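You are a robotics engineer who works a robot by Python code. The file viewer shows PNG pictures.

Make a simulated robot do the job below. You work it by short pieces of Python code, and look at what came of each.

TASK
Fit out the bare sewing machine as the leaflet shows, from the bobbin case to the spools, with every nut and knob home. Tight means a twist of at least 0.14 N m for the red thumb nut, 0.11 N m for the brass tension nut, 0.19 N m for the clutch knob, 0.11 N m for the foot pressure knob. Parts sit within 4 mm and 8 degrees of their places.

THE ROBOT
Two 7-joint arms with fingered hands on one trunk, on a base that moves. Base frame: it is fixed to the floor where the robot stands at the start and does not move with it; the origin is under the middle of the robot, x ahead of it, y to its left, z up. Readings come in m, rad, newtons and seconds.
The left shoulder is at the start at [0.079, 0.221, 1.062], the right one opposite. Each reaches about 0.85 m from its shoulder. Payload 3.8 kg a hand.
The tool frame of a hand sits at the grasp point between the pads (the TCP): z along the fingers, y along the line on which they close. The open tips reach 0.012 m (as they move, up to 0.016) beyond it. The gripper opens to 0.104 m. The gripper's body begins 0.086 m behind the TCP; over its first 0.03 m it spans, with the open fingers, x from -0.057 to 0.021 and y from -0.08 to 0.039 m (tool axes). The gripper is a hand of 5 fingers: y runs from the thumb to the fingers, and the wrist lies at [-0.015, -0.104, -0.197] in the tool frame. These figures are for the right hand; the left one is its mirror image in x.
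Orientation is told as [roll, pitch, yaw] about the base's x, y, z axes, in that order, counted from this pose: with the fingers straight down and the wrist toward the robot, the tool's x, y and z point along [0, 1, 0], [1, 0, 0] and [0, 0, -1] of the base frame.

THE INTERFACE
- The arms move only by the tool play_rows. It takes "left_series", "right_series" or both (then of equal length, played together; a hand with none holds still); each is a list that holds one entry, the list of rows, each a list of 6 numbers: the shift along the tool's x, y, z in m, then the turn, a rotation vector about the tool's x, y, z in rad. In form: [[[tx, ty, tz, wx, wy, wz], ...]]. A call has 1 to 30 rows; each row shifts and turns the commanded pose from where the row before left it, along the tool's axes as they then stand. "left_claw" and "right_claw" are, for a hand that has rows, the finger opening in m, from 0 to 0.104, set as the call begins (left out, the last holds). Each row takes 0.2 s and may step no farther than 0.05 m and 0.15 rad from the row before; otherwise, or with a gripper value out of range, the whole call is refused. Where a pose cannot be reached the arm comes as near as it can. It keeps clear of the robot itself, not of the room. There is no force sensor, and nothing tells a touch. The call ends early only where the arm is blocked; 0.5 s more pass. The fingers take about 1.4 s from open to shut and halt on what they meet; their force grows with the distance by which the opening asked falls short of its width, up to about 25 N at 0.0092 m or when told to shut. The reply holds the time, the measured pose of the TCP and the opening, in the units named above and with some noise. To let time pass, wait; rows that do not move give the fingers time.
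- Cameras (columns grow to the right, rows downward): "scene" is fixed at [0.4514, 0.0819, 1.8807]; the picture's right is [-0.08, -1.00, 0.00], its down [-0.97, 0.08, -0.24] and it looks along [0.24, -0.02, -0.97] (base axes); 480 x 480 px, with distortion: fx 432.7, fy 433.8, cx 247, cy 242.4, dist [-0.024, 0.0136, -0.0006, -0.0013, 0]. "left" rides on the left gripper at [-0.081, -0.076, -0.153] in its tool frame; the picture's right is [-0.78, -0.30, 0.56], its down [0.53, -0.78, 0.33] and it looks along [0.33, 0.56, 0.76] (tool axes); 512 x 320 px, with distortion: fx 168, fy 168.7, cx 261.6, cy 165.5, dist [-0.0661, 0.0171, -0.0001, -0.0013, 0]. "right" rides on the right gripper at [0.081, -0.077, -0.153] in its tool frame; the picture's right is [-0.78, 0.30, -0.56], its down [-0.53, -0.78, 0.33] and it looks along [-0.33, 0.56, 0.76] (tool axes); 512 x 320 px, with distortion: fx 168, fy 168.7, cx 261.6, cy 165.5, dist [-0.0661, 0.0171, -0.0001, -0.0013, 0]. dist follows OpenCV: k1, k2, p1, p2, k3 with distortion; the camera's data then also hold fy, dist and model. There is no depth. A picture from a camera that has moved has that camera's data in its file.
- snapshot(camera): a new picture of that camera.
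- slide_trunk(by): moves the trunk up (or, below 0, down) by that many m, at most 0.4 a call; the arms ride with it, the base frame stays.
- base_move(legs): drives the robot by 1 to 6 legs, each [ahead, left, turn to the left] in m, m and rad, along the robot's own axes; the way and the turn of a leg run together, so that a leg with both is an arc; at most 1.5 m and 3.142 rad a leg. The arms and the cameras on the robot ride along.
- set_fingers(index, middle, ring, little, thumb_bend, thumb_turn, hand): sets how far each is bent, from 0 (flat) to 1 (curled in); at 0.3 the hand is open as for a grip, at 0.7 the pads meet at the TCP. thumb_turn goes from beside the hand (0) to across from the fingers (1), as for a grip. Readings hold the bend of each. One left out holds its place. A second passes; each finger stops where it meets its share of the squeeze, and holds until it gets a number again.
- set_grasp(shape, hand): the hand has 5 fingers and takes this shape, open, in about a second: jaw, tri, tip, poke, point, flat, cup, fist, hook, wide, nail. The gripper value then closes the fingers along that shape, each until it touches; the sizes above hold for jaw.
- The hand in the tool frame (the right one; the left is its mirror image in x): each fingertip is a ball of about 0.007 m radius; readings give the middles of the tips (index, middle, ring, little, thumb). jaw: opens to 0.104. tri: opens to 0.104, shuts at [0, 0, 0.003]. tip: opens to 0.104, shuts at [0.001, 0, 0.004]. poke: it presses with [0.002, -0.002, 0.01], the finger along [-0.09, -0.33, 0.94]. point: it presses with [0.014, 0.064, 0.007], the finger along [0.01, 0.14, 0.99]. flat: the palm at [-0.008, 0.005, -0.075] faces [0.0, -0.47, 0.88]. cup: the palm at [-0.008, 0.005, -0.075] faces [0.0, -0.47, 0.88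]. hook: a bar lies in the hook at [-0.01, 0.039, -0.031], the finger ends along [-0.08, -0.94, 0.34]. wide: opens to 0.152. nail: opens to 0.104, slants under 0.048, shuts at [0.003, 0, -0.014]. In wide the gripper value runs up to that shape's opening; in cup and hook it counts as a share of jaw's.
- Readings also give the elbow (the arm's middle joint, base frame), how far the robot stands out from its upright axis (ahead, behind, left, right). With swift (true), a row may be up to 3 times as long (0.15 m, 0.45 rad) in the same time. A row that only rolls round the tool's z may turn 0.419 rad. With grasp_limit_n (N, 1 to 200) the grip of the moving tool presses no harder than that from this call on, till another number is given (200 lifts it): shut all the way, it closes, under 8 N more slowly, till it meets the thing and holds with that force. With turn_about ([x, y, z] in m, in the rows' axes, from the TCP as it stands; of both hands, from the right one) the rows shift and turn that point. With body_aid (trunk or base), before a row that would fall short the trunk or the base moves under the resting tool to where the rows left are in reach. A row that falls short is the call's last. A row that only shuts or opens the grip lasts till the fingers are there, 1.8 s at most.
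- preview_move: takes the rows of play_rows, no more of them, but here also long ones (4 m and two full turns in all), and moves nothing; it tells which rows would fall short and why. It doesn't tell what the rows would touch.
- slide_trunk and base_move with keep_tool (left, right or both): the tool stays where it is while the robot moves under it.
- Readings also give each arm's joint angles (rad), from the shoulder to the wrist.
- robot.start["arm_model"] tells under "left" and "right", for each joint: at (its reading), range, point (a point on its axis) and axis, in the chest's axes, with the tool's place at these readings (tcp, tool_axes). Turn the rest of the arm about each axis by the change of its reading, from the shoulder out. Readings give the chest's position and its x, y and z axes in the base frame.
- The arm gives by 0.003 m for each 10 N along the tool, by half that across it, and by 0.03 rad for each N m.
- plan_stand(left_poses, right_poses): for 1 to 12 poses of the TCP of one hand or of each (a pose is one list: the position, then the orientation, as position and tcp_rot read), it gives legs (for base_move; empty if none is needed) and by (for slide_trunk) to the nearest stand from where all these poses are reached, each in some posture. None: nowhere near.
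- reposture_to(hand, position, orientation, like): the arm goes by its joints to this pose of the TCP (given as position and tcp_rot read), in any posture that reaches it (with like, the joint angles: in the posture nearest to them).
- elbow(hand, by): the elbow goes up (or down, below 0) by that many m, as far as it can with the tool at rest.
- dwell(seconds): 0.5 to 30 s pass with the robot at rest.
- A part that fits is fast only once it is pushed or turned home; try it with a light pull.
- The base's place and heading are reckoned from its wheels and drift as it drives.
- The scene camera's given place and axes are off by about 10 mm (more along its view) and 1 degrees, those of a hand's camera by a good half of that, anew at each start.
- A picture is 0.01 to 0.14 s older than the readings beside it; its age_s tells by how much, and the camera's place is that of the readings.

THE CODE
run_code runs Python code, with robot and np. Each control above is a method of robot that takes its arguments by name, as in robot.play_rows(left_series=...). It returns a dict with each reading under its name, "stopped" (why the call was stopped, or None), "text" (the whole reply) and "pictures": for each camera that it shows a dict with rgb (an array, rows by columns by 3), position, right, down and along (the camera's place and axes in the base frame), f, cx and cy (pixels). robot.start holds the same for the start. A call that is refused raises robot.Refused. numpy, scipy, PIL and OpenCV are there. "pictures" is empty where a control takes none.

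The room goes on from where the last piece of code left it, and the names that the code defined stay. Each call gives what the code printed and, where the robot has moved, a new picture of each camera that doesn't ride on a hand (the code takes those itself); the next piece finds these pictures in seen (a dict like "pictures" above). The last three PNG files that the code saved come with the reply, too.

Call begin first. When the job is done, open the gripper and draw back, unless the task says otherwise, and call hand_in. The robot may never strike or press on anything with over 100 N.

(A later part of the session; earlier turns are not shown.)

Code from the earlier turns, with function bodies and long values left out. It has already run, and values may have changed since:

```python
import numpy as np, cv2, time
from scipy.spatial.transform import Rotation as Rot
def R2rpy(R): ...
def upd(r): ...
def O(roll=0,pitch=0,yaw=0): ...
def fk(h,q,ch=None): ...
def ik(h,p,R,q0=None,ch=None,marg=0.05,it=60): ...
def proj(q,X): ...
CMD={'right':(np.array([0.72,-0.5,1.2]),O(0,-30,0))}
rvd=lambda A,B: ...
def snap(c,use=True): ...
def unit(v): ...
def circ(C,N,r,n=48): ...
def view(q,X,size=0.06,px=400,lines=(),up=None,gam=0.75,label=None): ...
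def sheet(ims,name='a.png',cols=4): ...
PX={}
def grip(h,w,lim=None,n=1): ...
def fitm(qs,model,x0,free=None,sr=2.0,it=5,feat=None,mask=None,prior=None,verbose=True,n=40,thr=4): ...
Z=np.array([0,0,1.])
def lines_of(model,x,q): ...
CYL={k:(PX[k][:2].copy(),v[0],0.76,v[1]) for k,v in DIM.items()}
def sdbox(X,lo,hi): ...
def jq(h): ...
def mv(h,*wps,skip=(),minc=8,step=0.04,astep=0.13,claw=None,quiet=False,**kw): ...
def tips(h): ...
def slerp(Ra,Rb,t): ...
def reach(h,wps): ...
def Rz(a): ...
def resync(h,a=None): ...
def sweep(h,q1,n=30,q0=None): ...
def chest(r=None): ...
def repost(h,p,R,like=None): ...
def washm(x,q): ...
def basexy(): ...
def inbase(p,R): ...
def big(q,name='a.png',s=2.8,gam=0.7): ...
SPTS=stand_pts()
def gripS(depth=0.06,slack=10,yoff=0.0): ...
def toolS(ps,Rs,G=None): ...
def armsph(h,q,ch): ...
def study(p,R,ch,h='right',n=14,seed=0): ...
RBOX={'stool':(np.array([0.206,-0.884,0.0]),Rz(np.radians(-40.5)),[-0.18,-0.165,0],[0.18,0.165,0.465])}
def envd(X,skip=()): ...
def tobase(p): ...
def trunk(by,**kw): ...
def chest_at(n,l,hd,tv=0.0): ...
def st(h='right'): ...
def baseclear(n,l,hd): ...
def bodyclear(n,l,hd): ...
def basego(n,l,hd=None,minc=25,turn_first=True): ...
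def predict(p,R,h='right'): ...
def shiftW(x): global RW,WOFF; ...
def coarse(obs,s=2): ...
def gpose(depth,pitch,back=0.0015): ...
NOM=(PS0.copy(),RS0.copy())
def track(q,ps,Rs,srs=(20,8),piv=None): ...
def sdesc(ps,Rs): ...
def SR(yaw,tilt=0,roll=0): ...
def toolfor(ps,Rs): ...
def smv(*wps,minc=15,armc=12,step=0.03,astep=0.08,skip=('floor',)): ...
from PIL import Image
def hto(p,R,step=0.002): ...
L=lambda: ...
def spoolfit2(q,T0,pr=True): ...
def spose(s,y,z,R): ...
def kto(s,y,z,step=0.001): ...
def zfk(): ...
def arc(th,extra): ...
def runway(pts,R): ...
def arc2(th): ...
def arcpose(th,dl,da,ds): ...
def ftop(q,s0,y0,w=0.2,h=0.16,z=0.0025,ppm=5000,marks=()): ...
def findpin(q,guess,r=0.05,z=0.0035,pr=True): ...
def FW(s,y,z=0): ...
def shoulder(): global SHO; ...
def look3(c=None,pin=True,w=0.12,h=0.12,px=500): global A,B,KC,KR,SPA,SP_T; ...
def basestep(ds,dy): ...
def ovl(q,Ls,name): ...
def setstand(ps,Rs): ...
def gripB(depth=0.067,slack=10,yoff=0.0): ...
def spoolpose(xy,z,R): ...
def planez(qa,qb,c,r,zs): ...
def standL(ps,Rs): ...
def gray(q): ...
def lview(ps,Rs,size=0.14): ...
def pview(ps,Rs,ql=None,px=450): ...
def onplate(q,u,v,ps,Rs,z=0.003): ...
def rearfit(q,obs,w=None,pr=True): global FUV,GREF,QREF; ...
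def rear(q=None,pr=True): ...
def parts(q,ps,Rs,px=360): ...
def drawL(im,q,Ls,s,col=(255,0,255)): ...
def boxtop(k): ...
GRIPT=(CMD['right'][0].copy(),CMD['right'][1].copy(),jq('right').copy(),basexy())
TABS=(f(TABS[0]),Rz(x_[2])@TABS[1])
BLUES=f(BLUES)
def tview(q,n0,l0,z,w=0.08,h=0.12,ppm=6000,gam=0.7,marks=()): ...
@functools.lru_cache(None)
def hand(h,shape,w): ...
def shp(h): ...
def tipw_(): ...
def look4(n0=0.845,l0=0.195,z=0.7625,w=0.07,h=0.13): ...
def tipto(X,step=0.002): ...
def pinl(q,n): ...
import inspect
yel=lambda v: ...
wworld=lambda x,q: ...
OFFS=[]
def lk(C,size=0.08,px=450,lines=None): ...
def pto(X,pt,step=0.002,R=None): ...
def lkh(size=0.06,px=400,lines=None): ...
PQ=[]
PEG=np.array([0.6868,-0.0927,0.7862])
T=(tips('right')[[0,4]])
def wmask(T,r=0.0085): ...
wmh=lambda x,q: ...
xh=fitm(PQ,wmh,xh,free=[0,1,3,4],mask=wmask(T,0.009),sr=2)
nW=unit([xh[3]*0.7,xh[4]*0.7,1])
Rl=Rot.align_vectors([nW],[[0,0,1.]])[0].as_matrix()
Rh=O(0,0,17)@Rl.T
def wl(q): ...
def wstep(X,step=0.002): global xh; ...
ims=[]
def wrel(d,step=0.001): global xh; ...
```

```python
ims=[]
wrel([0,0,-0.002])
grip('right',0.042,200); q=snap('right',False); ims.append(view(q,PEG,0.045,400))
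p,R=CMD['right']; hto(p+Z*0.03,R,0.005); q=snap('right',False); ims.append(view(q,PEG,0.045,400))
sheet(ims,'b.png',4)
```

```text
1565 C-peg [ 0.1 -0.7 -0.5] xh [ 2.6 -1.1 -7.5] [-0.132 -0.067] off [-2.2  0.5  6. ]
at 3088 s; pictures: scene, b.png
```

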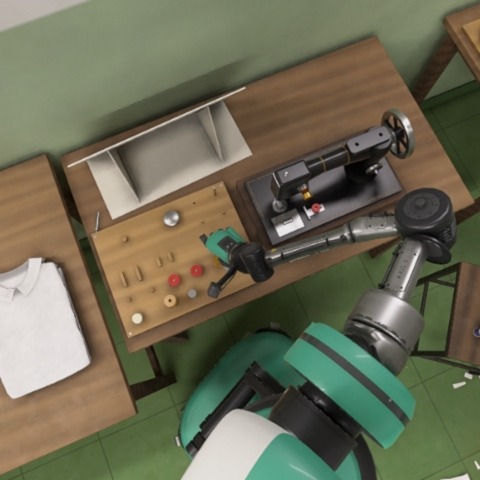

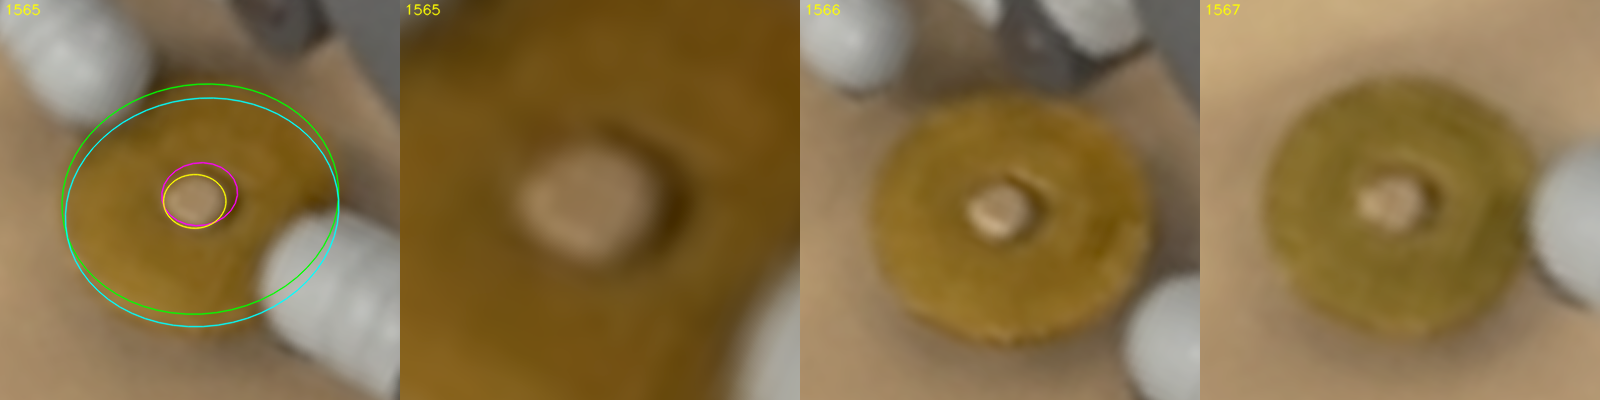

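```python
CYL['washer']=(PEG[:2].copy(),0.016,0.76,0.787)
resync('right'); mv('right',([0.69,-0.10,0.95],O(0,0,15)),skip=('leaf',))
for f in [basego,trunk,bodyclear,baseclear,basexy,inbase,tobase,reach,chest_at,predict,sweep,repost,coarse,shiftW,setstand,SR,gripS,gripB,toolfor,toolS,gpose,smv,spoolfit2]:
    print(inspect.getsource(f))
print(TABS,NOM,GRIPT,RBOX['stool'])
```

```text
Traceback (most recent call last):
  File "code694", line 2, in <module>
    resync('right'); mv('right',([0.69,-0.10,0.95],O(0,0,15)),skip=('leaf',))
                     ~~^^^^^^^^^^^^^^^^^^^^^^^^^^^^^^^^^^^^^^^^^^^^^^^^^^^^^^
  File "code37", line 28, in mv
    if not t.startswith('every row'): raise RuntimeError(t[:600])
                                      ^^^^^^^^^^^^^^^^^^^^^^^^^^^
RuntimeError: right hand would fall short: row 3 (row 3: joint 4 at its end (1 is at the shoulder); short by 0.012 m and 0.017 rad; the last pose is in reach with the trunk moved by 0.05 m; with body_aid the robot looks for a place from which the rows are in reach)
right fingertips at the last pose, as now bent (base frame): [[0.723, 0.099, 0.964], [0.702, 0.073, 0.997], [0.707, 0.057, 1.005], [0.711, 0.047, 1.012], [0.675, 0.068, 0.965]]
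at 3088 s; pictures: scene
```

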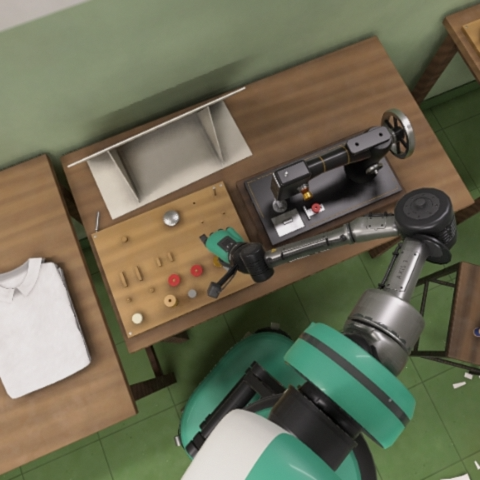

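```python
mv('right',([0.70,-0.10,0.87],O(0,0,15)),([0.76,-0.10,0.95],O(0,-15,15)),skip=('leaf',)); st('right')
print(TABS,NOM,GRIPT,RBOX['stool'])
```

```text
mv right (22.7, 'washer', 'thumb') (582.5, 'cam', 'arm')
[ 0.76  -0.099  0.951] [ -0.1 -15.   15. ] [ 0.99  1.56 -1.2   2.43  0.42 -1.05  1.4 ] elb [ 0.51 -0.46  1.18] [(122, 'head', 'palm'), (138, 'hstud', 'palm')] 1.1994
(array([ 1.112 , -0.0822,  0.76  ]), array([[ 0.9995, -0.0312,  0.    ],
       [ 0.0312,  0.9995,  0.    ],
       [ 0.    ,  0.    ,  1.    ]])) (array([ 0.9208, -0.264 ,  0.76  ]), array([[-0.9998,  0.021 ,  0.    ],
       [-0.021 , -0.9998,  0.    ],
       [ 0.    ,  0.    ,  1.    ]])) (array([ 0.997 , -0.0944,  0.9702]), array([[-0.2843,  0.8395,  0.463 ],
       [ 0.9571,  0.2202,  0.1885],
       [ 0.0563,  0.4967, -0.8661]]), array([ 0.597,  0.377, -0.105,  1.564,  0.208, -0.881,  0.274]), (np.float64(0.24189082678862736), np.float64(-0.07252050790885302), np.float64(0.38565726732605915))) (array([ 0.1998, -0.8608,  0.    ]), array([[ 0.7788,  0.6273,  0.    ],
       [-0.6273,  0.7788,  0.    ],
       [ 0.    ,  0.    ,  1.    ]]), [-0.164, -0.164, 0], [0.164, 0.164, 0.467])
at 3090 s; pictures: scene
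```

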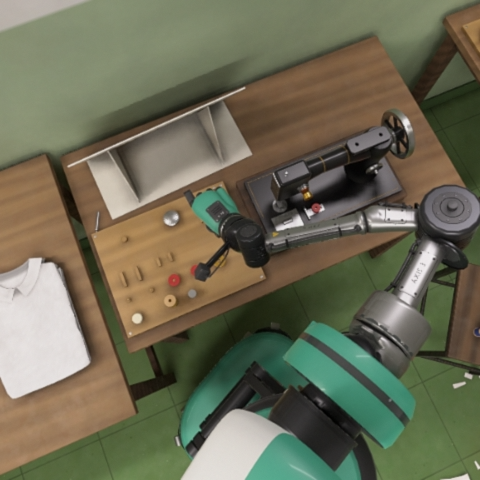

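```python
GF=gripS(0.067,6)
pg,Rg=toolS(*TABS,GF); print(pg.round(3),np.degrees(R2rpy(Rg)).round(1))
sv={k:RBOX.pop(k) for k in('sheet','plate','gus1','gus2') if k in RBOX}
for (n,l,hd) in [(0.30,-0.10,30),(0.33,-0.15,45),(0.35,-0.15,60),(0.36,-0.15,75),(0.37,-0.15,90),(0.35,-0.25,60),(0.36,-0.25,75),(0.35,-0.05,60)]:
    for tv in (0.35,0.45):
        o=study(pg,Rg,chest_at(n,l,hd,tv),n=16)
        print((n,l,hd,tv),baseclear(n,l,hd)[0],len(o))
        seen_=[]
        for c,q,e in o:
            key=(np.sign(q[4]),np.sign(q[5]),q[1]>1.57)
            if key in seen_: continue
            seen_.append(key); print('    ',c,q,e)
RBOX.update(sv)
```

```text
[ 0.994 -0.086  0.965] [   0.    24.  -178.2]
(0.3, -0.1, 30, 0.35) (81, 'sideleg') 0
(0.3, -0.1, 30, 0.45) (81, 'sideleg') 0
(0.33, -0.15, 45, 0.35) (139, 'sideleg') 11
     (89, 'wall', 'wrist') [ 1.14 -0.13  1.05  1.08  2.19  1.94 -0.03] [ 0.68 -0.09  1.16]
     (88, 'wall', 'wrist') [ 1.13  0.89 -1.04  1.08  1.42 -1.71 -2.26] [ 0.78 -0.31  1.2 ]
     (88, 'wall', 'wrist') [ 1.92  0.78 -2.51  1.08 -0.81  1.26  0.74] [ 0.79 -0.28  1.32]
(0.33, -0.15, 45, 0.45) (139, 'sideleg') 11
     (89, 'wall', 'wrist') [ 0.96  0.71 -0.93  0.8   1.26 -1.57 -2.41] [ 0.76 -0.28  1.26]
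     (89, 'wall', 'wrist') [0.92 0.04 0.82 0.8  2.58 1.78 0.17] [ 0.69 -0.15  1.22]
     (88, 'wall', 'wrist') [ 1.58  0.64 -2.49  0.8  -0.68  1.15  0.6 ] [ 0.78 -0.24  1.36]
(0.35, -0.15, 60, 0.35) (145, 'legFL') 16
     (89, 'wall', 'wrist') [ 1.16 -0.1   1.34  1.49  1.97  1.92 -0.31] [ 0.69 -0.01  1.16]
     (89, 'wall', 'wrist') [ 1.13 -0.09  1.31  1.49 -1.15 -1.94  2.84] [ 0.69 -0.01  1.15]
     (88, 'wall', 'wrist') [ 0.75  1.44 -0.88  1.49  1.68 -1.52 -2.13] [ 0.83 -0.34  1.24]
     (88, 'wall', 'wrist') [ 1.94  1.44 -2.2   1.49 -1.3   1.39  0.99] [ 0.83 -0.33  1.28]
     (88, 'wall', 'wrist') [-0.63  2.06 -0.01  1.49  2.32 -1.09 -2.33] [ 0.83 -0.28  1.37]
     (88, 'wall', 'wrist') [-1.09  1.71  0.81  1.49 -1.28  1.38  0.98] [ 0.83 -0.33  1.29]
(0.35, -0.15, 60, 0.45) (145, 'legFL') 14
     (89, 'wall', 'wrist') [ 1.79  1.2  -2.51  1.29 -1.02  1.05  0.83] [ 0.84 -0.27  1.38]
     (88, 'wall', 'wrist') [ 1.79  0.29  2.5   1.29  0.85  0.97 -0.13] [ 0.77 -0.06  1.42]
     (88, 'wall', 'wrist') [ 0.69  1.28 -1.02  1.29  1.62 -1.35 -2.21] [ 0.82 -0.32  1.31]
     (88, 'wall', 'wrist') [ 1.   -0.06  1.43  1.29 -1.04 -1.73  2.94] [ 0.68 -0.04  1.22]
(0.36, -0.15, 75, 0.35) (106, 'legFL') 16
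     (88, 'wall', 'wrist') [-0.81  1.05  0.92  1.7  -1.72  1.75  1.01] [ 0.81 -0.34  1.18]
     (88, 'wall', 'wrist') [ 0.56  1.97 -1.15  1.7   2.11 -1.12 -2.25] [ 0.84 -0.29  1.36]
     (88, 'wall', 'wrist') [-0.1   2.19 -0.86  1.7  -0.53  0.88  0.6 ] [ 0.83 -0.22  1.42]
     (88, 'wall', 'wrist') [-0.67  0.99  0.87  1.7   1.34 -1.83 -2.15] [ 0.81 -0.33  1.16]
     (88, 'wall', 'wrist') [ 1.17  0.1   1.53  1.7  -1.26 -1.9   2.63] [0.7  0.05 1.16]
     (88, 'wall', 'wrist') [ 1.11  0.1   1.5   1.7   1.94  1.95 -0.49] [0.7  0.04 1.14]
(0.36, -0.15, 75, 0.45) (106, 'legFL') 16
     (89, 'wall', 'wrist') [ 0.76  0.1   1.47  1.53  2.33  1.9  -0.27] [ 0.68 -0.02  1.17]
     (88, 'wall', 'wrist') [-1.02  1.26  0.64  1.53 -1.53  1.29  0.96] [ 0.84 -0.32  1.32]
     (88, 'wall', 'wrist') [ 0.4   1.74 -1.17  1.53  2.05 -0.96 -2.28] [ 0.86 -0.27  1.4 ]
     (88, 'wall', 'wrist') [ 0.62  1.73 -1.35  1.53 -1.14  0.99  0.88] [ 0.86 -0.28  1.4 ]
     (88, 'wall', 'wrist') [-0.48  0.87  0.59  1.53  1.14 -1.69 -2.26] [ 0.79 -0.31  1.21]
     (88, 'wall', 'wrist') [ 0.69  0.11  1.4   1.53 -0.72 -1.95  2.92] [ 0.68 -0.03  1.16]
(0.37, -0.15, 90, 0.35) (52, 'legFL') 16
     (89, 'wall', 'wrist') [ 0.8   2.29 -1.63  1.81  2.23 -0.99 -2.4 ] [ 0.83 -0.25  1.4 ]
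     (89, 'wall', 'wrist') [ 1.1   0.38  1.71  1.81  1.87  1.9  -0.68] [0.73 0.1  1.15]
     (88, 'wall', 'wrist') [-1.09  0.66  1.26  1.81 -1.73  1.77  0.93] [ 0.79 -0.32  1.18]
     (88, 'wall', 'wrist') [-0.57  2.42 -1.28  1.81  0.6   0.84 -0.32] [ 0.81 -0.01  1.44]
     (88, 'wall', 'wrist') [-1.02  0.64  1.26  1.81  1.36 -1.82 -2.22] [ 0.79 -0.31  1.16]
     (88, 'wall', 'wrist') [ 0.46  2.29 -1.52  1.81 -0.61  0.85  0.55] [ 0.83 -0.2   1.43]
     (88, 'wall', 'wrist') [ 1.06  0.38  1.7   1.81 -1.24 -1.94  2.47] [0.73 0.09 1.14]
(0.37, -0.15, 90, 0.45) (52, 'legFL') 16
     (88, 'wall', 'wrist') [-1.08  0.71  0.98  1.65 -1.78  1.5   0.89] [ 0.8  -0.31  1.27]
     (88, 'wall', 'wrist') [ 0.7   2.02 -1.77  1.65  2.31 -0.76 -2.47] [ 0.87 -0.21  1.45]
     (88, 'wall', 'wrist') [-0.6   2.11 -1.1   1.65  0.38  0.63 -0.15] [ 0.85 -0.05  1.48]
     (88, 'wall', 'wrist') [-0.77  0.55  1.04  1.65  1.07 -1.75 -2.35] [ 0.77 -0.29  1.2 ]
     (88, 'wall', 'wrist') [ 0.5   2.   -1.66  1.65 -0.69  0.7   0.59] [ 0.87 -0.19  1.46]
     (88, 'wall', 'wrist') [ 0.7   0.27  1.77  1.65 -0.84 -1.91  2.7 ] [0.7  0.03 1.17]
     (88, 'wall', 'wrist') [ 0.73  0.28  1.79  1.65  2.27  1.89 -0.46] [0.7  0.04 1.17]
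(0.35, -0.25, 60, 0.35) (61, 'stool') 13
     (89, 'wall', 'wrist') [-0.96  2.45  0.05  1.24  2.8  -1.05 -2.46] [ 0.81 -0.26  1.38]
     (88, 'wall', 'wrist') [2.   0.15 2.5  1.24 0.72 1.15 0.13] [ 0.74 -0.14  1.37]
     (88, 'wall', 'wrist') [ 0.99  1.1  -0.94  1.24  1.49 -1.66 -2.07] [ 0.84 -0.35  1.2 ]
     (88, 'wall', 'wrist') [ 2.    1.01 -2.51  1.24 -0.93  1.23  0.95] [ 0.84 -0.32  1.32]
     (88, 'wall', 'wrist') [-1.09  2.17  0.54  1.24 -0.86  1.2   0.93] [ 0.84 -0.31  1.33]
(0.35, -0.25, 60, 0.45) (61, 'stool') 12
     (89, 'wall', 'wrist') [ 0.9   0.96 -1.04  1.    1.47 -1.46 -2.18] [ 0.82 -0.33  1.27]
     (88, 'wall', 'wrist') [1.66 0.18 2.51 1.   0.88 1.11 0.13] [ 0.75 -0.14  1.38]
     (88, 'wall', 'wrist') [ 1.65  0.87 -2.47  1.   -0.78  1.07  0.81] [ 0.83 -0.28  1.37]
(0.36, -0.25, 75, 0.35) (74, 'stool') 16
     (88, 'wall', 'wrist') [-0.02  1.77 -0.42  1.52 -1.11  1.23  1.05] [ 0.87 -0.33  1.32]
     (88, 'wall', 'wrist') [ 0.57  1.66 -0.87  1.52  1.88 -1.34 -2.04] [ 0.87 -0.35  1.29]
     (88, 'wall', 'wrist') [-0.17  1.15  0.36  1.52  1.35 -1.78 -2.02] [ 0.84 -0.35  1.16]
     (88, 'wall', 'wrist') [ 1.14  0.03  1.39  1.52 -1.14 -1.94  2.94] [ 0.68 -0.04  1.15]
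     (88, 'wall', 'wrist') [ 1.19  0.02  1.44  1.52  1.94  1.9  -0.23] [ 0.68 -0.04  1.17]
     (88, 'wall', 'wrist') [-1.09  1.49  0.9   1.52 -1.39  1.44  1.13] [ 0.86 -0.36  1.26]
(0.36, -0.25, 75, 0.45) (74, 'stool') 16
     (89, 'wall', 'wrist') [ 0.83  0.07  1.33  1.34  2.36  1.86 -0.01] [ 0.68 -0.1   1.19]
     (89, 'wall', 'wrist') [ 0.11  0.64  0.46  1.34  0.68 -1.9  -2.34] [ 0.77 -0.29  1.16]
     (88, 'wall', 'wrist') [ 0.16  1.39 -0.54  1.34 -1.46  1.28  1.05] [ 0.86 -0.33  1.32]
     (88, 'wall', 'wrist') [ 1.27  0.07  1.83  1.34 -1.37 -1.51  2.94] [ 0.7  -0.04  1.29]
     (88, 'wall', 'wrist') [-1.04  1.85  0.23  1.34  2.24 -0.96 -2.23] [ 0.87 -0.28  1.4 ]
     (88, 'wall', 'wrist') [-1.09  1.81  0.34  1.34 -0.98  0.99  0.94] [ 0.87 -0.29  1.39]
(0.35, -0.05, 60, 0.35) (62, 'legFL') 16
     (89, 'wall', 'wrist') [ 1.19  0.01  1.48  1.62 -1.29 -1.87  2.55] [0.71 0.07 1.16]
     (88, 'wall', 'wrist') [ 0.57  1.77 -0.97  1.62  1.92 -1.3  -2.32] [ 0.8  -0.29  1.32]
     (88, 'wall', 'wrist') [ 0.92  1.74 -1.25  1.62 -1.29  1.36  0.84] [ 0.8 -0.3  1.3]
     (88, 'wall', 'wrist') [-0.4   1.12  0.56  1.62  1.34 -1.83 -2.29] [ 0.77 -0.3   1.16]
     (88, 'wall', 'wrist') [ 1.1   0.02  1.4   1.62  1.95  1.95 -0.56] [0.71 0.06 1.14]
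     (88, 'wall', 'wrist') [-1.09  1.37  0.95  1.62 -1.49  1.54  0.88] [ 0.79 -0.31  1.25]
(0.35, -0.05, 60, 0.45) (62, 'legFL') 16
     (89, 'wall', 'wrist') [ 1.52  1.55 -2.1   1.44 -1.3   1.15  0.78] [ 0.81 -0.27  1.36]
     (88, 'wall', 'wrist') [ 1.9   0.49  2.49  1.44  0.75  0.86 -0.31] [ 0.8  -0.02  1.44]
     (88, 'wall', 'wrist') [ 0.49  1.55 -1.06  1.44  1.83 -1.17 -2.35] [ 0.81 -0.27  1.36]
     (88, 'wall', 'wrist') [ 0.68  0.08  1.24  1.44 -0.68 -1.94  2.86] [ 0.69 -0.01  1.16]
     (88, 'wall', 'wrist') [-1.09  1.6   0.5   1.44  1.87 -1.14 -2.36] [ 0.82 -0.27  1.37]
     (88, 'wall', 'wrist') [-1.09  1.6   0.5   1.44 -1.27  1.14  0.78] [ 0.82 -0.27  1.37]
at 3090 s; pictures: none, as the robot has not moved
```

```python
def simpath(wps,ch,q0,held=None,base=None,skip=('floor','leaf','sheet','plate','gus1','gus2')):
    q=np.array(q0); p,R=fk('right',q,ch)[:2]; out=[]
    for p1,R1 in wps:
        n=max(1,int(np.ceil(max(np.linalg.norm(p1-p)/0.02,np.linalg.norm(rvd(R1,R))/0.06)))); wa=(1e9,); ws=(1e9,); em=0; dm=0
        for i in range(1,n+1):
            pp=p+(p1-p)*i/n; RR=slerp(R,R1,i/n); q2,e=ik('right',pp,RR,q,ch,marg=0.05); dm=max(dm,np.abs(q2-q).max()); q=q2; em=max(em,e)
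            X,a,N,pts=armsph('right',q,ch); D=envd(X,skip); wa=min(wa,min((round(float((d-a).min())*1e3),k_) for k_,d in D.items()))
            if held is not None:
                Y=pp+RR@held[0]+SPTS@(RR@held[1]).T; D={k:d.min() for k,d in envd(Y,skip).items()}
                Xb=(Y-[base[0],base[1],0])@Rz(np.radians(base[2])); D['body']=min(sdbox(Xb,[-0.38,-0.13,0.2],[0.21,0.13,ch[0][2]-0.1]).min(),sdbox((Y-ch[0])@ch[1],[-0.2,-0.3,-0.16],[0.2,0.3,0.3]).min())
                m=np.array([n_=='arm' for n_ in N]); D['ownarm']=(np.linalg.norm(Y[:,None]-X[m][None],axis=2)-a[m]).min()
                k=min(D,key=D.get); ws=min(ws,(round(float(D[k])*1e3),k))
        print(p1.round(3),np.degrees(R2rpy(R1)).round(0),'e %.4f dq %.2f'%(em,dm),q.round(2),'elb',pts[3].round(2),wa,ws); p,R=p1,R1
    return q
HF=(GF[1].T@(-GF[0]),GF[1].T)
B=(0.34,-0.15,55); ch=chest_at(*B,0.45)
q0,e=ik('right',pg,Rg,[0.8,1.1,-1.0,1.15,1.5,-1.4,-2.3],ch); print(q0.round(2),e)
W=[(pg+[-0.005,0,0.02],Rg),(pg+[-0.02,0,0.13],O(0,20,182))]+[(np.array([0.86,0.02,1.10]),O(0,20,y)) for y in (182,150,120,90,60,30,1)]+[(np.array([1.0,0.0,1.10]),O(0,20,1))]
q1=simpath(W,ch,q0,HF,B)
pn_,Rn_=toolS(*NOM,GF); print(pn_,np.degrees(R2rpy(Rn_)))
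q2=simpath([(np.array([1.02,-0.05,1.02]),O(0,20,1)),(np.array([1.03,-0.26,1.0]),O(0,22,1)),(pn_,Rn_)],ch,q1,HF,B)
```

```text
[ 0.8   1.09 -1.01  1.14  1.51 -1.44 -2.26] 2.4901261211472587e-06
[ 0.989 -0.086  0.985] [   0.   24. -178.] e 0.0000 dq 0.04 [ 0.81  1.14 -1.    1.22  1.52 -1.47 -2.22] elb [ 0.8  -0.32  1.29] (91, 'wall') (10, 'table')
[ 0.974 -0.086  1.095] [   0.   20. -178.] e 0.0000 dq 0.04 [ 0.94  1.24 -0.92  1.36  1.62 -1.73 -2.14] elb [ 0.81 -0.33  1.32] (93, 'wall') (29, 'board')
[0.86 0.02 1.1 ] [   0.   20. -178.] e 0.0000 dq 0.06 [ 0.98  1.04 -0.95  1.6   1.58 -1.72 -1.73] elb [ 0.81 -0.28  1.3 ] (107, 'wall') (58, 'head')
[0.86 0.02 1.1 ] [  0.  20. 150.] e 0.0001 dq 0.05 [ 0.93  1.1  -0.91  1.64  1.58 -1.55 -1.21] elb [ 0.81 -0.3   1.3 ] (203, 'wall') (65, 'pin2')
[0.86 0.02 1.1 ] [  0.  20. 120.] e 0.0002 dq 0.06 [ 0.89  1.16 -0.9   1.71  1.51 -1.41 -0.69] elb [ 0.81 -0.32  1.31] (203, 'wall') (50, 'wall')
[0.86 0.02 1.1 ] [ 0. 20. 90.] e 0.0002 dq 0.06 [ 0.86  1.21 -0.9   1.79  1.38 -1.32 -0.13] elb [ 0.81 -0.33  1.31] (210, 'wall') (50, 'wall')
[0.86 0.02 1.1 ] [ 0. 20. 60.] e 0.0000 dq 0.07 [ 0.85  1.24 -0.9   1.86  1.22 -1.34  0.46] elb [ 0.81 -0.34  1.32] (207, 'wall') (57, 'wall')
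[0.86 0.02 1.1 ] [ 0. 20. 30.] e 0.0002 dq 0.07 [ 0.84  1.22 -0.9   1.9   1.09 -1.46  1.03] elb [ 0.81 -0.34  1.31] (201, 'wall') (61, 'wall')
[0.86 0.02 1.1 ] [ 0. 20.  1.] e 0.0002 dq 0.06 [ 0.84  1.17 -0.89  1.9   1.02 -1.64  1.55] elb [ 0.81 -0.32  1.3 ] (202, 'wall') (65, 'shirt')
[1.  0.  1.1] [ 0. 20.  1.] e 0.0000 dq 0.08 [ 0.94  1.11 -0.87  1.41  1.02 -1.51  1.13] elb [ 0.81 -0.3   1.31] (76, 'wall') (55, 'wall')
[ 1.0387 -0.2615  0.965 ] [ 0.     24.      1.2026]
[ 1.02 -0.05  1.02] [ 0. 20.  1.] e 0.0000 dq 0.05 [ 0.77  1.18 -0.9   1.35  1.05 -1.27  1.09] elb [ 0.8  -0.33  1.3 ] (56, 'wall') (35, 'wall')
[ 1.03 -0.26  1.  ] [ 0. 22.  1.] e 0.0000 dq 0.06 [ 0.44  1.7  -1.05  1.45  1.57 -0.8   0.8 ] elb [ 0.77 -0.43  1.4 ] (44, 'wall') (28, 'board')
[ 1.039 -0.262  0.965] [ 0. 24.  1.] e 0.0000 dq 0.08 [ 0.44  1.57 -1.05  1.29  1.59 -0.81  0.71] elb [ 0.78 -0.41  1.36] (32, 'wall') (0, 'table')
at 3090 s; pictures: none, as the robot has not moved
```

```python
B=(0.34,-0.16,47); ch=chest_at(*B,0.45)
q0,e=ik('right',pg,Rg,[0.8,1.1,-1.0,1.15,1.5,-1.4,-2.3],ch); print(q0.round(2),e)
W=[(pg+[-0.005,0,0.02],Rg),(pg+[-0.02,0,0.13],O(0,20,182))]+[(np.array([0.85,0.02,1.10]),O(0,20,y)) for y in (182,120,60,1)]+[(np.array([1.0,0.0,1.10]),O(0,20,1))]
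q1=simpath(W+[(np.array([1.02,-0.05,1.02]),O(0,20,1)),(np.array([1.03,-0.26,1.0]),O(0,22,1)),(pn_,Rn_)],ch,q0,HF,B)
print(baseclear(*B))
trunk(0.18); st('right'); st('left')
print([bodyclear(0.235+(B[0]-0.235)*s,-0.014+(B[1]+0.014)*s,24+(B[2]-24)*t) for s,t in [(0,0),(0.5,0),(1,0),(1,0.5),(1,1),(0,1),(0.5,1)]])
```

```text
[ 0.96  0.8  -1.05  0.91  1.38 -1.52 -2.33] 1.7978081582458226e-05
[ 0.989 -0.086  0.985] [   0.   24. -178.] e 0.0000 dq 0.05 [ 0.97  0.85 -1.04  1.01  1.39 -1.56 -2.29] elb [ 0.78 -0.31  1.27] (91, 'wall') (10, 'table')
[ 0.974 -0.086  1.095] [   0.   20. -178.] e 0.0000 dq 0.04 [ 1.09  0.94 -0.98  1.17  1.48 -1.81 -2.18] elb [ 0.79 -0.32  1.31] (93, 'wall') (29, 'board')
[0.85 0.02 1.1 ] [   0.   20. -178.] e 0.0000 dq 0.05 [ 1.07  0.77 -1.    1.44  1.49 -1.78 -1.76] elb [ 0.79 -0.28  1.28] (107, 'wall') (55, 'head')
[0.85 0.02 1.1 ] [  0.  20. 120.] e 0.0002 dq 0.06 [ 0.97  0.87 -0.91  1.57  1.39 -1.51 -0.72] elb [ 0.78 -0.31  1.28] (213, 'wall') (60, 'wall')
[0.85 0.02 1.1 ] [ 0. 20. 60.] e 0.0002 dq 0.06 [ 0.9   0.93 -0.88  1.73  1.1  -1.47  0.4 ] elb [ 0.78 -0.33  1.28] (216, 'wall') (60, 'body')
[0.85 0.02 1.1 ] [ 0. 20.  1.] e 0.0002 dq 0.06 [ 0.88  0.86 -0.86  1.77  0.87 -1.76  1.45] elb [ 0.78 -0.32  1.26] (206, 'hstud') (63, 'pin2')
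[1.  0.  1.1] [ 0. 20.  1.] e 0.0000 dq 0.09 [ 1.04  0.79 -0.85  1.2   0.86 -1.57  1.02] elb [ 0.79 -0.29  1.28] (76, 'wall') (55, 'wall')
[ 1.02 -0.05  1.02] [ 0. 20.  1.] e 0.0000 dq 0.04 [ 0.89  0.86 -0.85  1.15  0.88 -1.37  0.97] elb [ 0.78 -0.32  1.26] (56, 'wall') (35, 'wall')
[ 1.03 -0.26  1.  ] [ 0. 22.  1.] e 0.0000 dq 0.05 [ 0.47  1.39 -0.76  1.34  1.28 -1.07  0.77] elb [ 0.75 -0.46  1.32] (44, 'wall') (28, 'board')
[ 1.039 -0.262  0.965] [ 0. 24.  1.] e 0.0000 dq 0.09 [ 0.5   1.27 -0.76  1.17  1.26 -1.07  0.67] elb [ 0.76 -0.44  1.3 ] (32, 'wall') (0, 'table')
[(146, 'sideleg'), (161, 'legFL')]
trunk (np.float64(-0.0312), np.float64(1.3814), np.float64(0.03)) [-0.45, 0.006] stands [0.547, 0.345, 0.64, 0.578]
[ 0.76  -0.1    1.129] [ -0.1 -14.9  15. ] [ 0.55  1.44 -0.82  2.33  0.43 -1.06  1.31] elb [ 0.5  -0.46  1.34] [(204, 'head', 'little'), (209, 'sheet', 'ring')] 1.3814
[0.471 0.705 1.33 ] [ -0.1 -30.   19.9] [ 0.41  0.94  0.48  1.52  1.18 -1.23 -0.39] elb [0.13 0.45 1.24] [(462, 'side', 'arm'), (529, 'shirt', 'thumb')] 1.3814
[(93, 'sideleg'), (65, 'sideleg'), (83, 'sideleg'), (108, 'sideleg'), (131, 'sheet:right'), (115, 'sideleg'), (137, 'sideleg')]
at 3093 s; pictures: scene
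```

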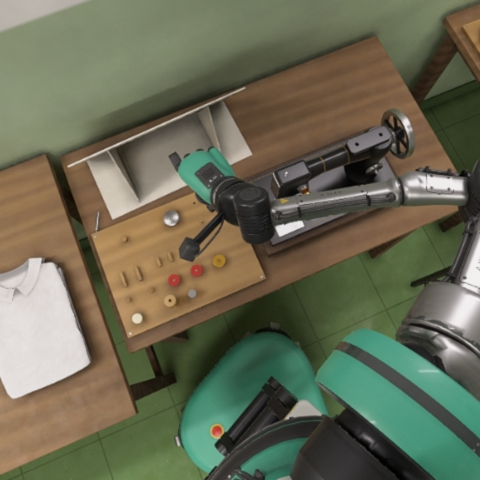

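```python
basego(0.34,-0.16,47); st('right')
q=snap('right',False); im=big(q,None)
LM={'scrRL':(0.8835,0.1775,0.774),'cornRL':(0.893,0.187,0.774),'cornFL':(0.597,0.187,0.774),'cornRR':(0.893,-0.187,0.774),'cornFR':(0.597,-0.187,0.774),'washer':tuple(PEG),'cream':PX['cream'][:3],'yellow':PX['yellow'][:3],'foot':PX['foot'][:3],'felt1':PX['felt1'][:3],'felt2':PX['felt2'][:3]}
def mark(q,im,LM,s=2.8):
    for k,X in LM.items():
        X=np.array(X,float)
        if (X-q['position'])@q['along']<0.02: continue
        u=(proj(q,X[None])[0]+0.5)*s-0.5
        if 0<u[0]<im.shape[1] and 0<u[1]<im.shape[0]: cv2.drawMarker(im,(int(u[0]),int(u[1])),(0,0,255),cv2.MARKER_CROSS,10,1); print(k,u.round(0))
    return im
Image.fromarray(mark(q,im,LM)).save('a.png')
```

```text
base clr (94, 'sideleg')
None [ 0.231 -0.014  0.825]
STOPPED: stopped in leg 1: the robot was blocked (the scanner: something stands in the base's way); the commanded pose is now the measured one
stopped in leg 1: the robot was blocked (the scanner: something stands in the base's way); the commanded pose is now the measured one [ 0.335 -0.151  0.821]
[ 0.85  -0.024  1.131] [ -0.2 -14.9  37.6] [ 0.55  1.45 -0.82  2.33  0.44 -1.06  1.31] elb [ 0.74 -0.45  1.34] [(134, 'sheet', 'ring'), (206, 'gus1', 'mid')] 1.3792
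scrRL [425. 508.]
cornRL [431. 497.]
cornRR [611. 845.]
yellow [  3. 824.]
felt1 [226. 887.]
felt2 [194. 789.]
at 3101 s; pictures: scene, a.png
```

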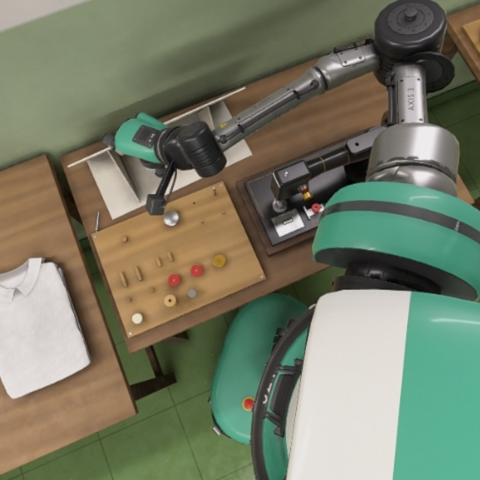

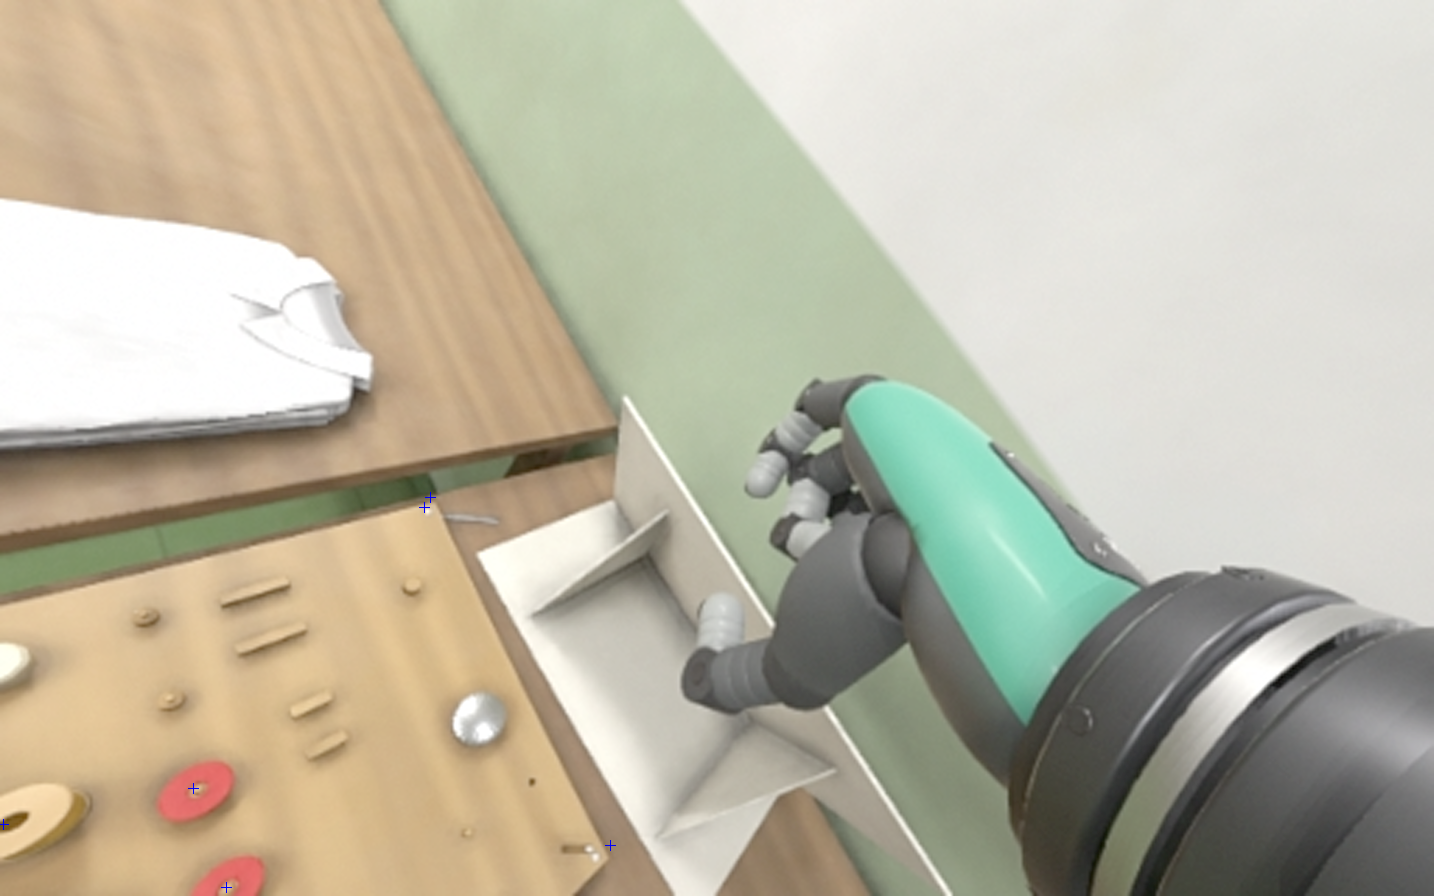

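```python
obs=[(q,LM['cornRL'],433,503),(q,LM['cornRR'],610,858),(q,LM['felt2'],197,791),(q,LM['yellow'],14,822),(q,(0.856,0.116,0.787),411,584),(q,LM['scrRL'],427,511)]
x=coarse(obs,2.8)
def shiftall(x):
    global TABS,BLUES
    c0=np.array([0.75,-0.25,0]); Rd=Rz(x[2]); f=lambda X:c0+Rd@(np.array(X,float)-c0)+np.r_[x[:2],0]
    shiftW(x); return f,Rd
shiftW(x); st('right')
upd(robot.set_grasp(shape='jaw',hand='right')); grip('right',0.036,200)
ch=chest(); B=(*basexy()[:2],np.degrees(basexy()[2])); print(B)
W=[(np.array([0.85,0.02,1.13]),O(0,10,40))]+[(np.array([0.85,0.02,1.13]),O(0,20,y)) for y in (60,120,182)]+[(pg+[-0.04,0,0.13],O(0,22,182)),(pg+[-0.03,0,0.08],Rg),(pg,Rg)]
q1=simpath(W,ch,jq('right'),None,B,skip=('floor','leaf'))
```

```text
coarse [ 4.   3.6 16.2] [ 1.2 -0.5  0.4 -1.4 -0.2  0.3 -2.   1.3  6.2 -4.7  1.1  0.4]
[ 0.85  -0.018  1.131] [ -0.2 -14.9  38.6] [ 0.55  1.45 -0.82  2.33  0.44 -1.06  1.31] elb [ 0.75 -0.45  1.34] [(134, 'sheet', 'ring'), (204, 'gus1', 'mid')] 1.3792
(np.float64(0.33733193432281655), np.float64(-0.15465883076067338), np.float64(47.969286730579476))
[0.85 0.02 1.13] [ 0. 10. 40.] e 0.0000 dq 0.09 [ 0.83  1.06 -0.81  1.95  0.93 -1.46  0.85] elb [ 0.78 -0.36  1.28] (129, 'sheet') (1000000000.0,)
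[0.85 0.02 1.13] [ 0. 20. 60.] e 0.0000 dq 0.07 [ 0.92  0.97 -0.83  1.76  1.14 -1.53  0.39] elb [ 0.78 -0.33  1.28] (125, 'sheet') (1000000000.0,)
[0.85 0.02 1.13] [  0.  20. 120.] e 0.0002 dq 0.06 [ 0.99  0.91 -0.86  1.6   1.42 -1.58 -0.71] elb [ 0.78 -0.31  1.29] (126, 'sheet') (1000000000.0,)
[0.85 0.02 1.13] [   0.   20. -178.] e 0.0002 dq 0.06 [ 1.09  0.81 -0.95  1.48  1.51 -1.84 -1.74] elb [ 0.79 -0.27  1.29] (132, 'sheet') (1000000000.0,)
[ 0.954 -0.086  1.095] [   0.   22. -178.] e 0.0000 dq 0.05 [ 1.01  1.03 -0.93  1.33  1.49 -1.78 -2.11] elb [ 0.79 -0.34  1.3 ] (62, 'sheet') (1000000000.0,)
[ 0.964 -0.086  1.045] [   0.   24. -178.] e 0.0000 dq 0.04 [ 0.95  1.   -0.96  1.27  1.43 -1.66 -2.15] elb [ 0.78 -0.33  1.29] (11, 'sheet') (1000000000.0,)
[ 0.994 -0.086  0.965] [   0.   24. -178.] e 0.0000 dq 0.09 [ 0.93  0.83 -1.01  0.92  1.37 -1.53 -2.35] elb [ 0.78 -0.29  1.26] (-10, 'sheet') (1000000000.0,)
at 3103 s; pictures: scene
```

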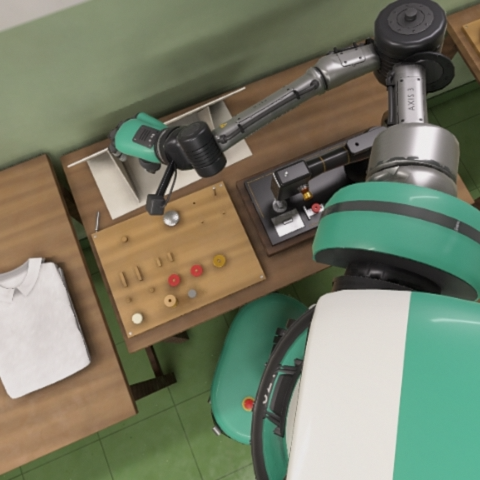

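```python
for g in W[:4]:
    mv('right',g,skip=('leaf',),quiet=True); st('right')
q=snap('right',False); big(q,'a.png')
mv('right',W[4],skip=('leaf',),quiet=True); st('right')
q=snap('right',False)
big(q,'b.png')
```

```text
[0.849 0.02  1.13 ] [ 0.1 10.  40.2] [ 0.82  1.06 -0.8   1.95  0.92 -1.46  0.85] elb [ 0.78 -0.36  1.28] [(128, 'sheet', 'ring'), (190, 'gus1', 'ring')] 1.3792
[0.848 0.02  1.13 ] [ 0.2 20.1 60.1] [ 0.91  0.97 -0.82  1.76  1.14 -1.53  0.39] elb [ 0.78 -0.33  1.28] [(125, 'sheet', 'ring'), (186, 'gus1', 'ring')] 1.3792
[0.85 0.02 1.13] [ -0.2  19.9 119.8] [ 0.99  0.91 -0.86  1.6   1.42 -1.57 -0.71] elb [ 0.78 -0.31  1.29] [(131, 'sheet', 'ring'), (192, 'gus1', 'ring')] 1.3782
[0.85  0.02  1.129] [  -0.1   19.7 -178.3] [ 1.07  0.8  -0.93  1.48  1.5  -1.85 -1.74] elb [ 0.78 -0.27  1.29] [(140, 'sheet', 'thumb'), (200, 'gus1', 'thumb')] 1.3783
[ 0.954 -0.086  1.093] [  -0.3   21.9 -178.3] [ 0.99  1.02 -0.9   1.33  1.48 -1.78 -2.11] elb [ 0.78 -0.34  1.3 ] [(62, 'sheet', 'index'), (122, 'wall', 'wrist')] 1.3819
at 3112 s; pictures: scene, a.png, b.png
```

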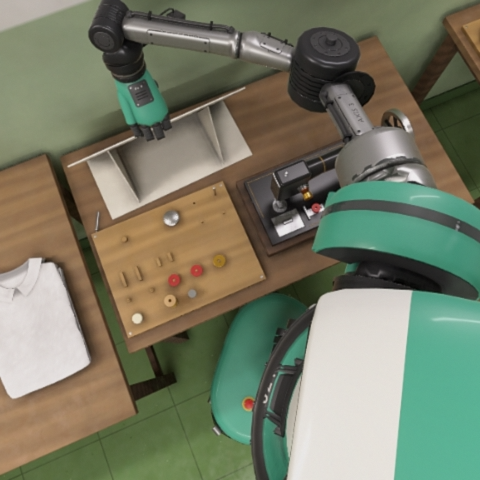

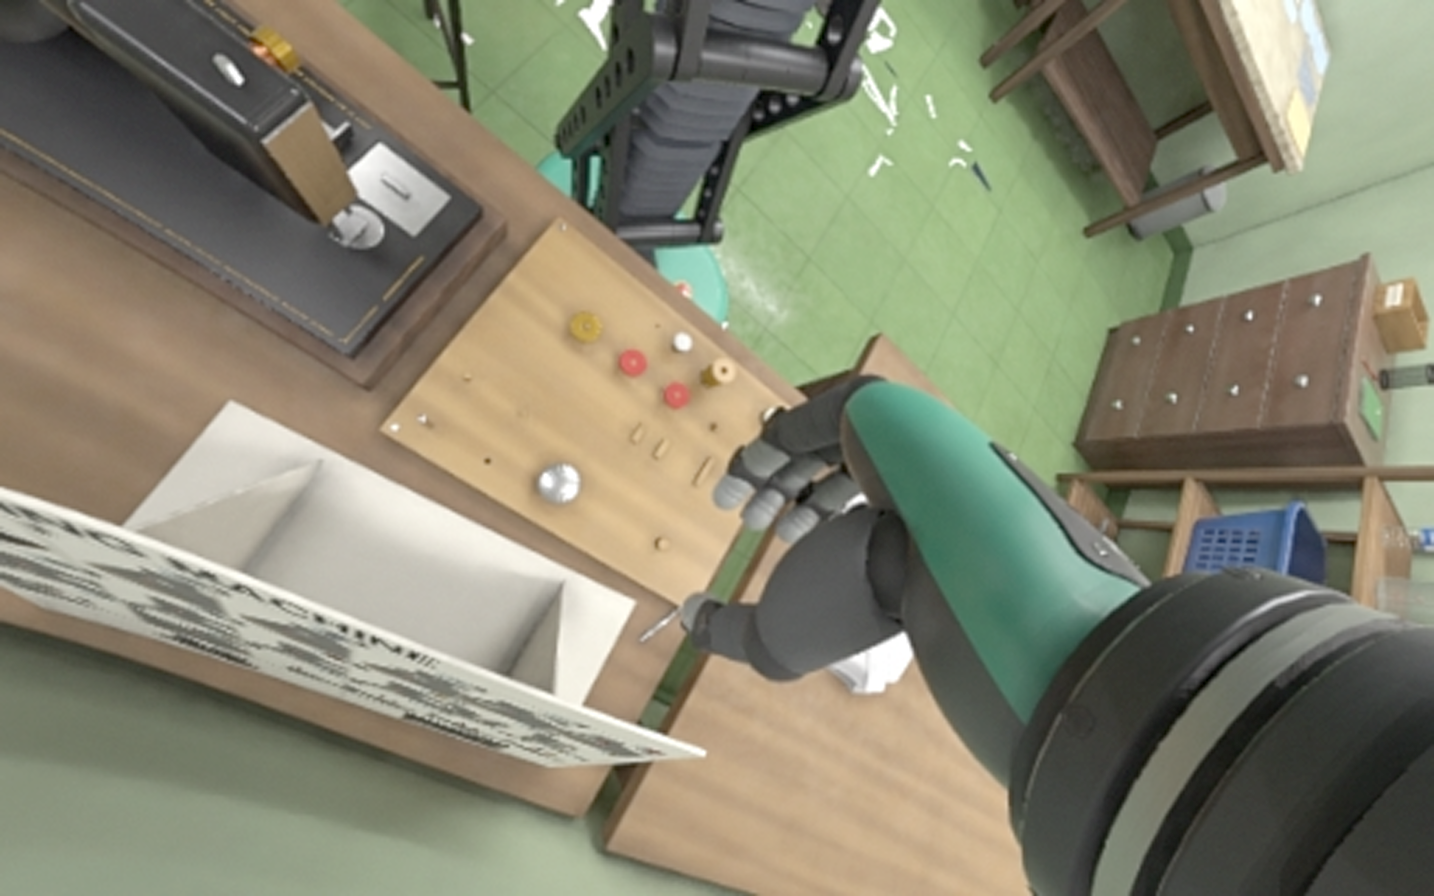

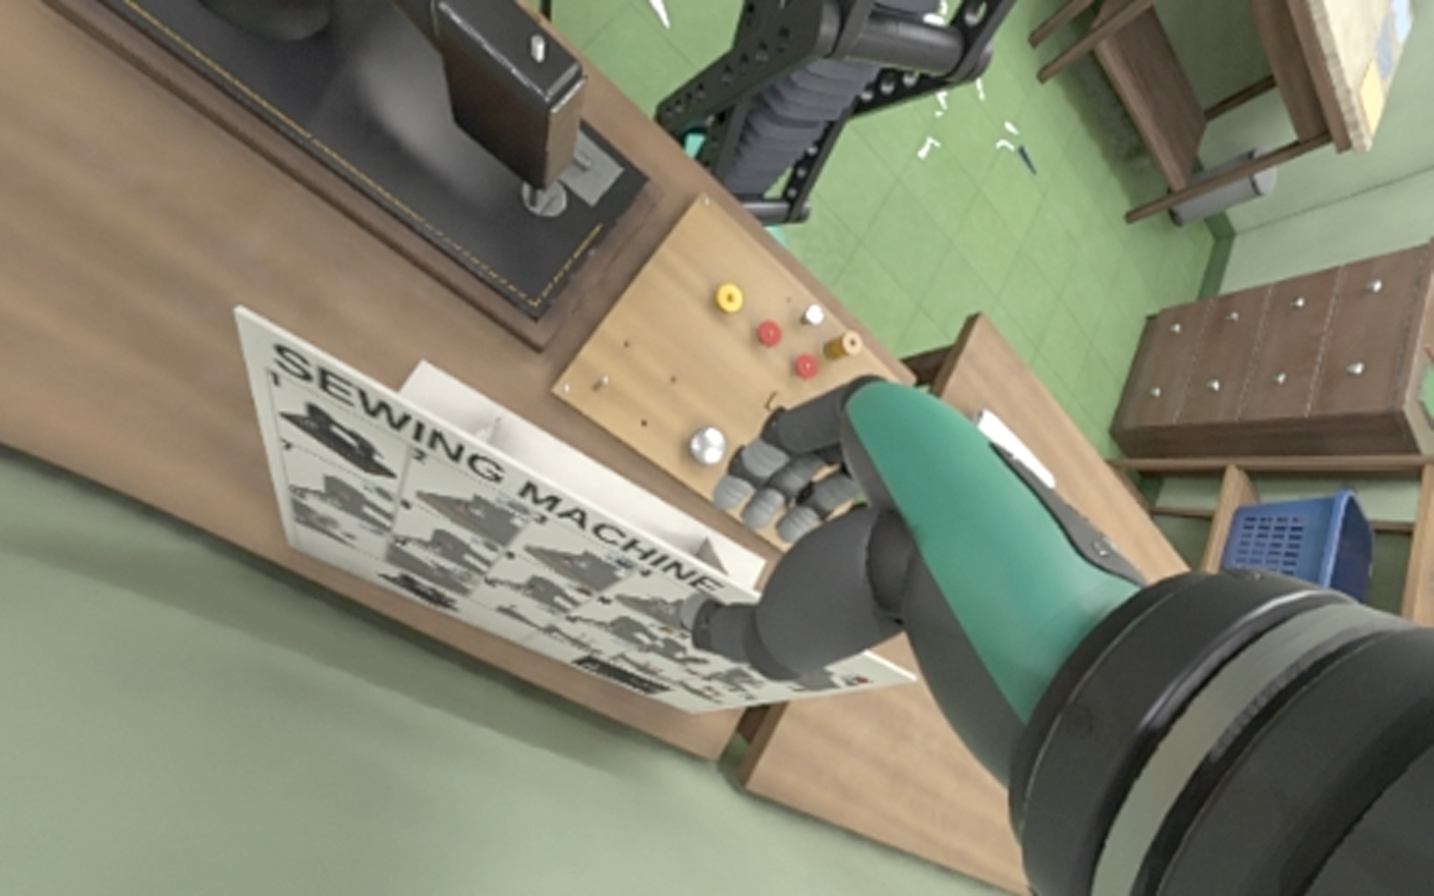

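```python
ps,Rs,n,med=track(q,*TABS); print(n,med,sdesc(ps,Rs))
g=(pg+[-0.028,0,0.08],Rg); mv('right',g,skip=('leaf','sheet'),quiet=True); q2=snap('right',False)
ps2,Rs2,n,med=track(q2,*TABS); print(n,med,sdesc(ps2,Rs2))
ovl(q,standL(*TABS),'a.png'); ovl(q2,standL(*TABS),'b.png')
```

```text
97 0.056446655286862324 ps [ 1.1101 -0.0794  0.7605] yaw 3.6 fwd-tilt -0.04 roll -0.05 corners z [760.7 760.3 760.5 760.2]
99 0.05237229056186266 ps [ 1.1102 -0.0798  0.7607] yaw 3.6 fwd-tilt 0.03 roll -0.01 corners z [760.7 760.6 760.8 760.7]
at 3113 s; pictures: scene, a.png, b.png
```

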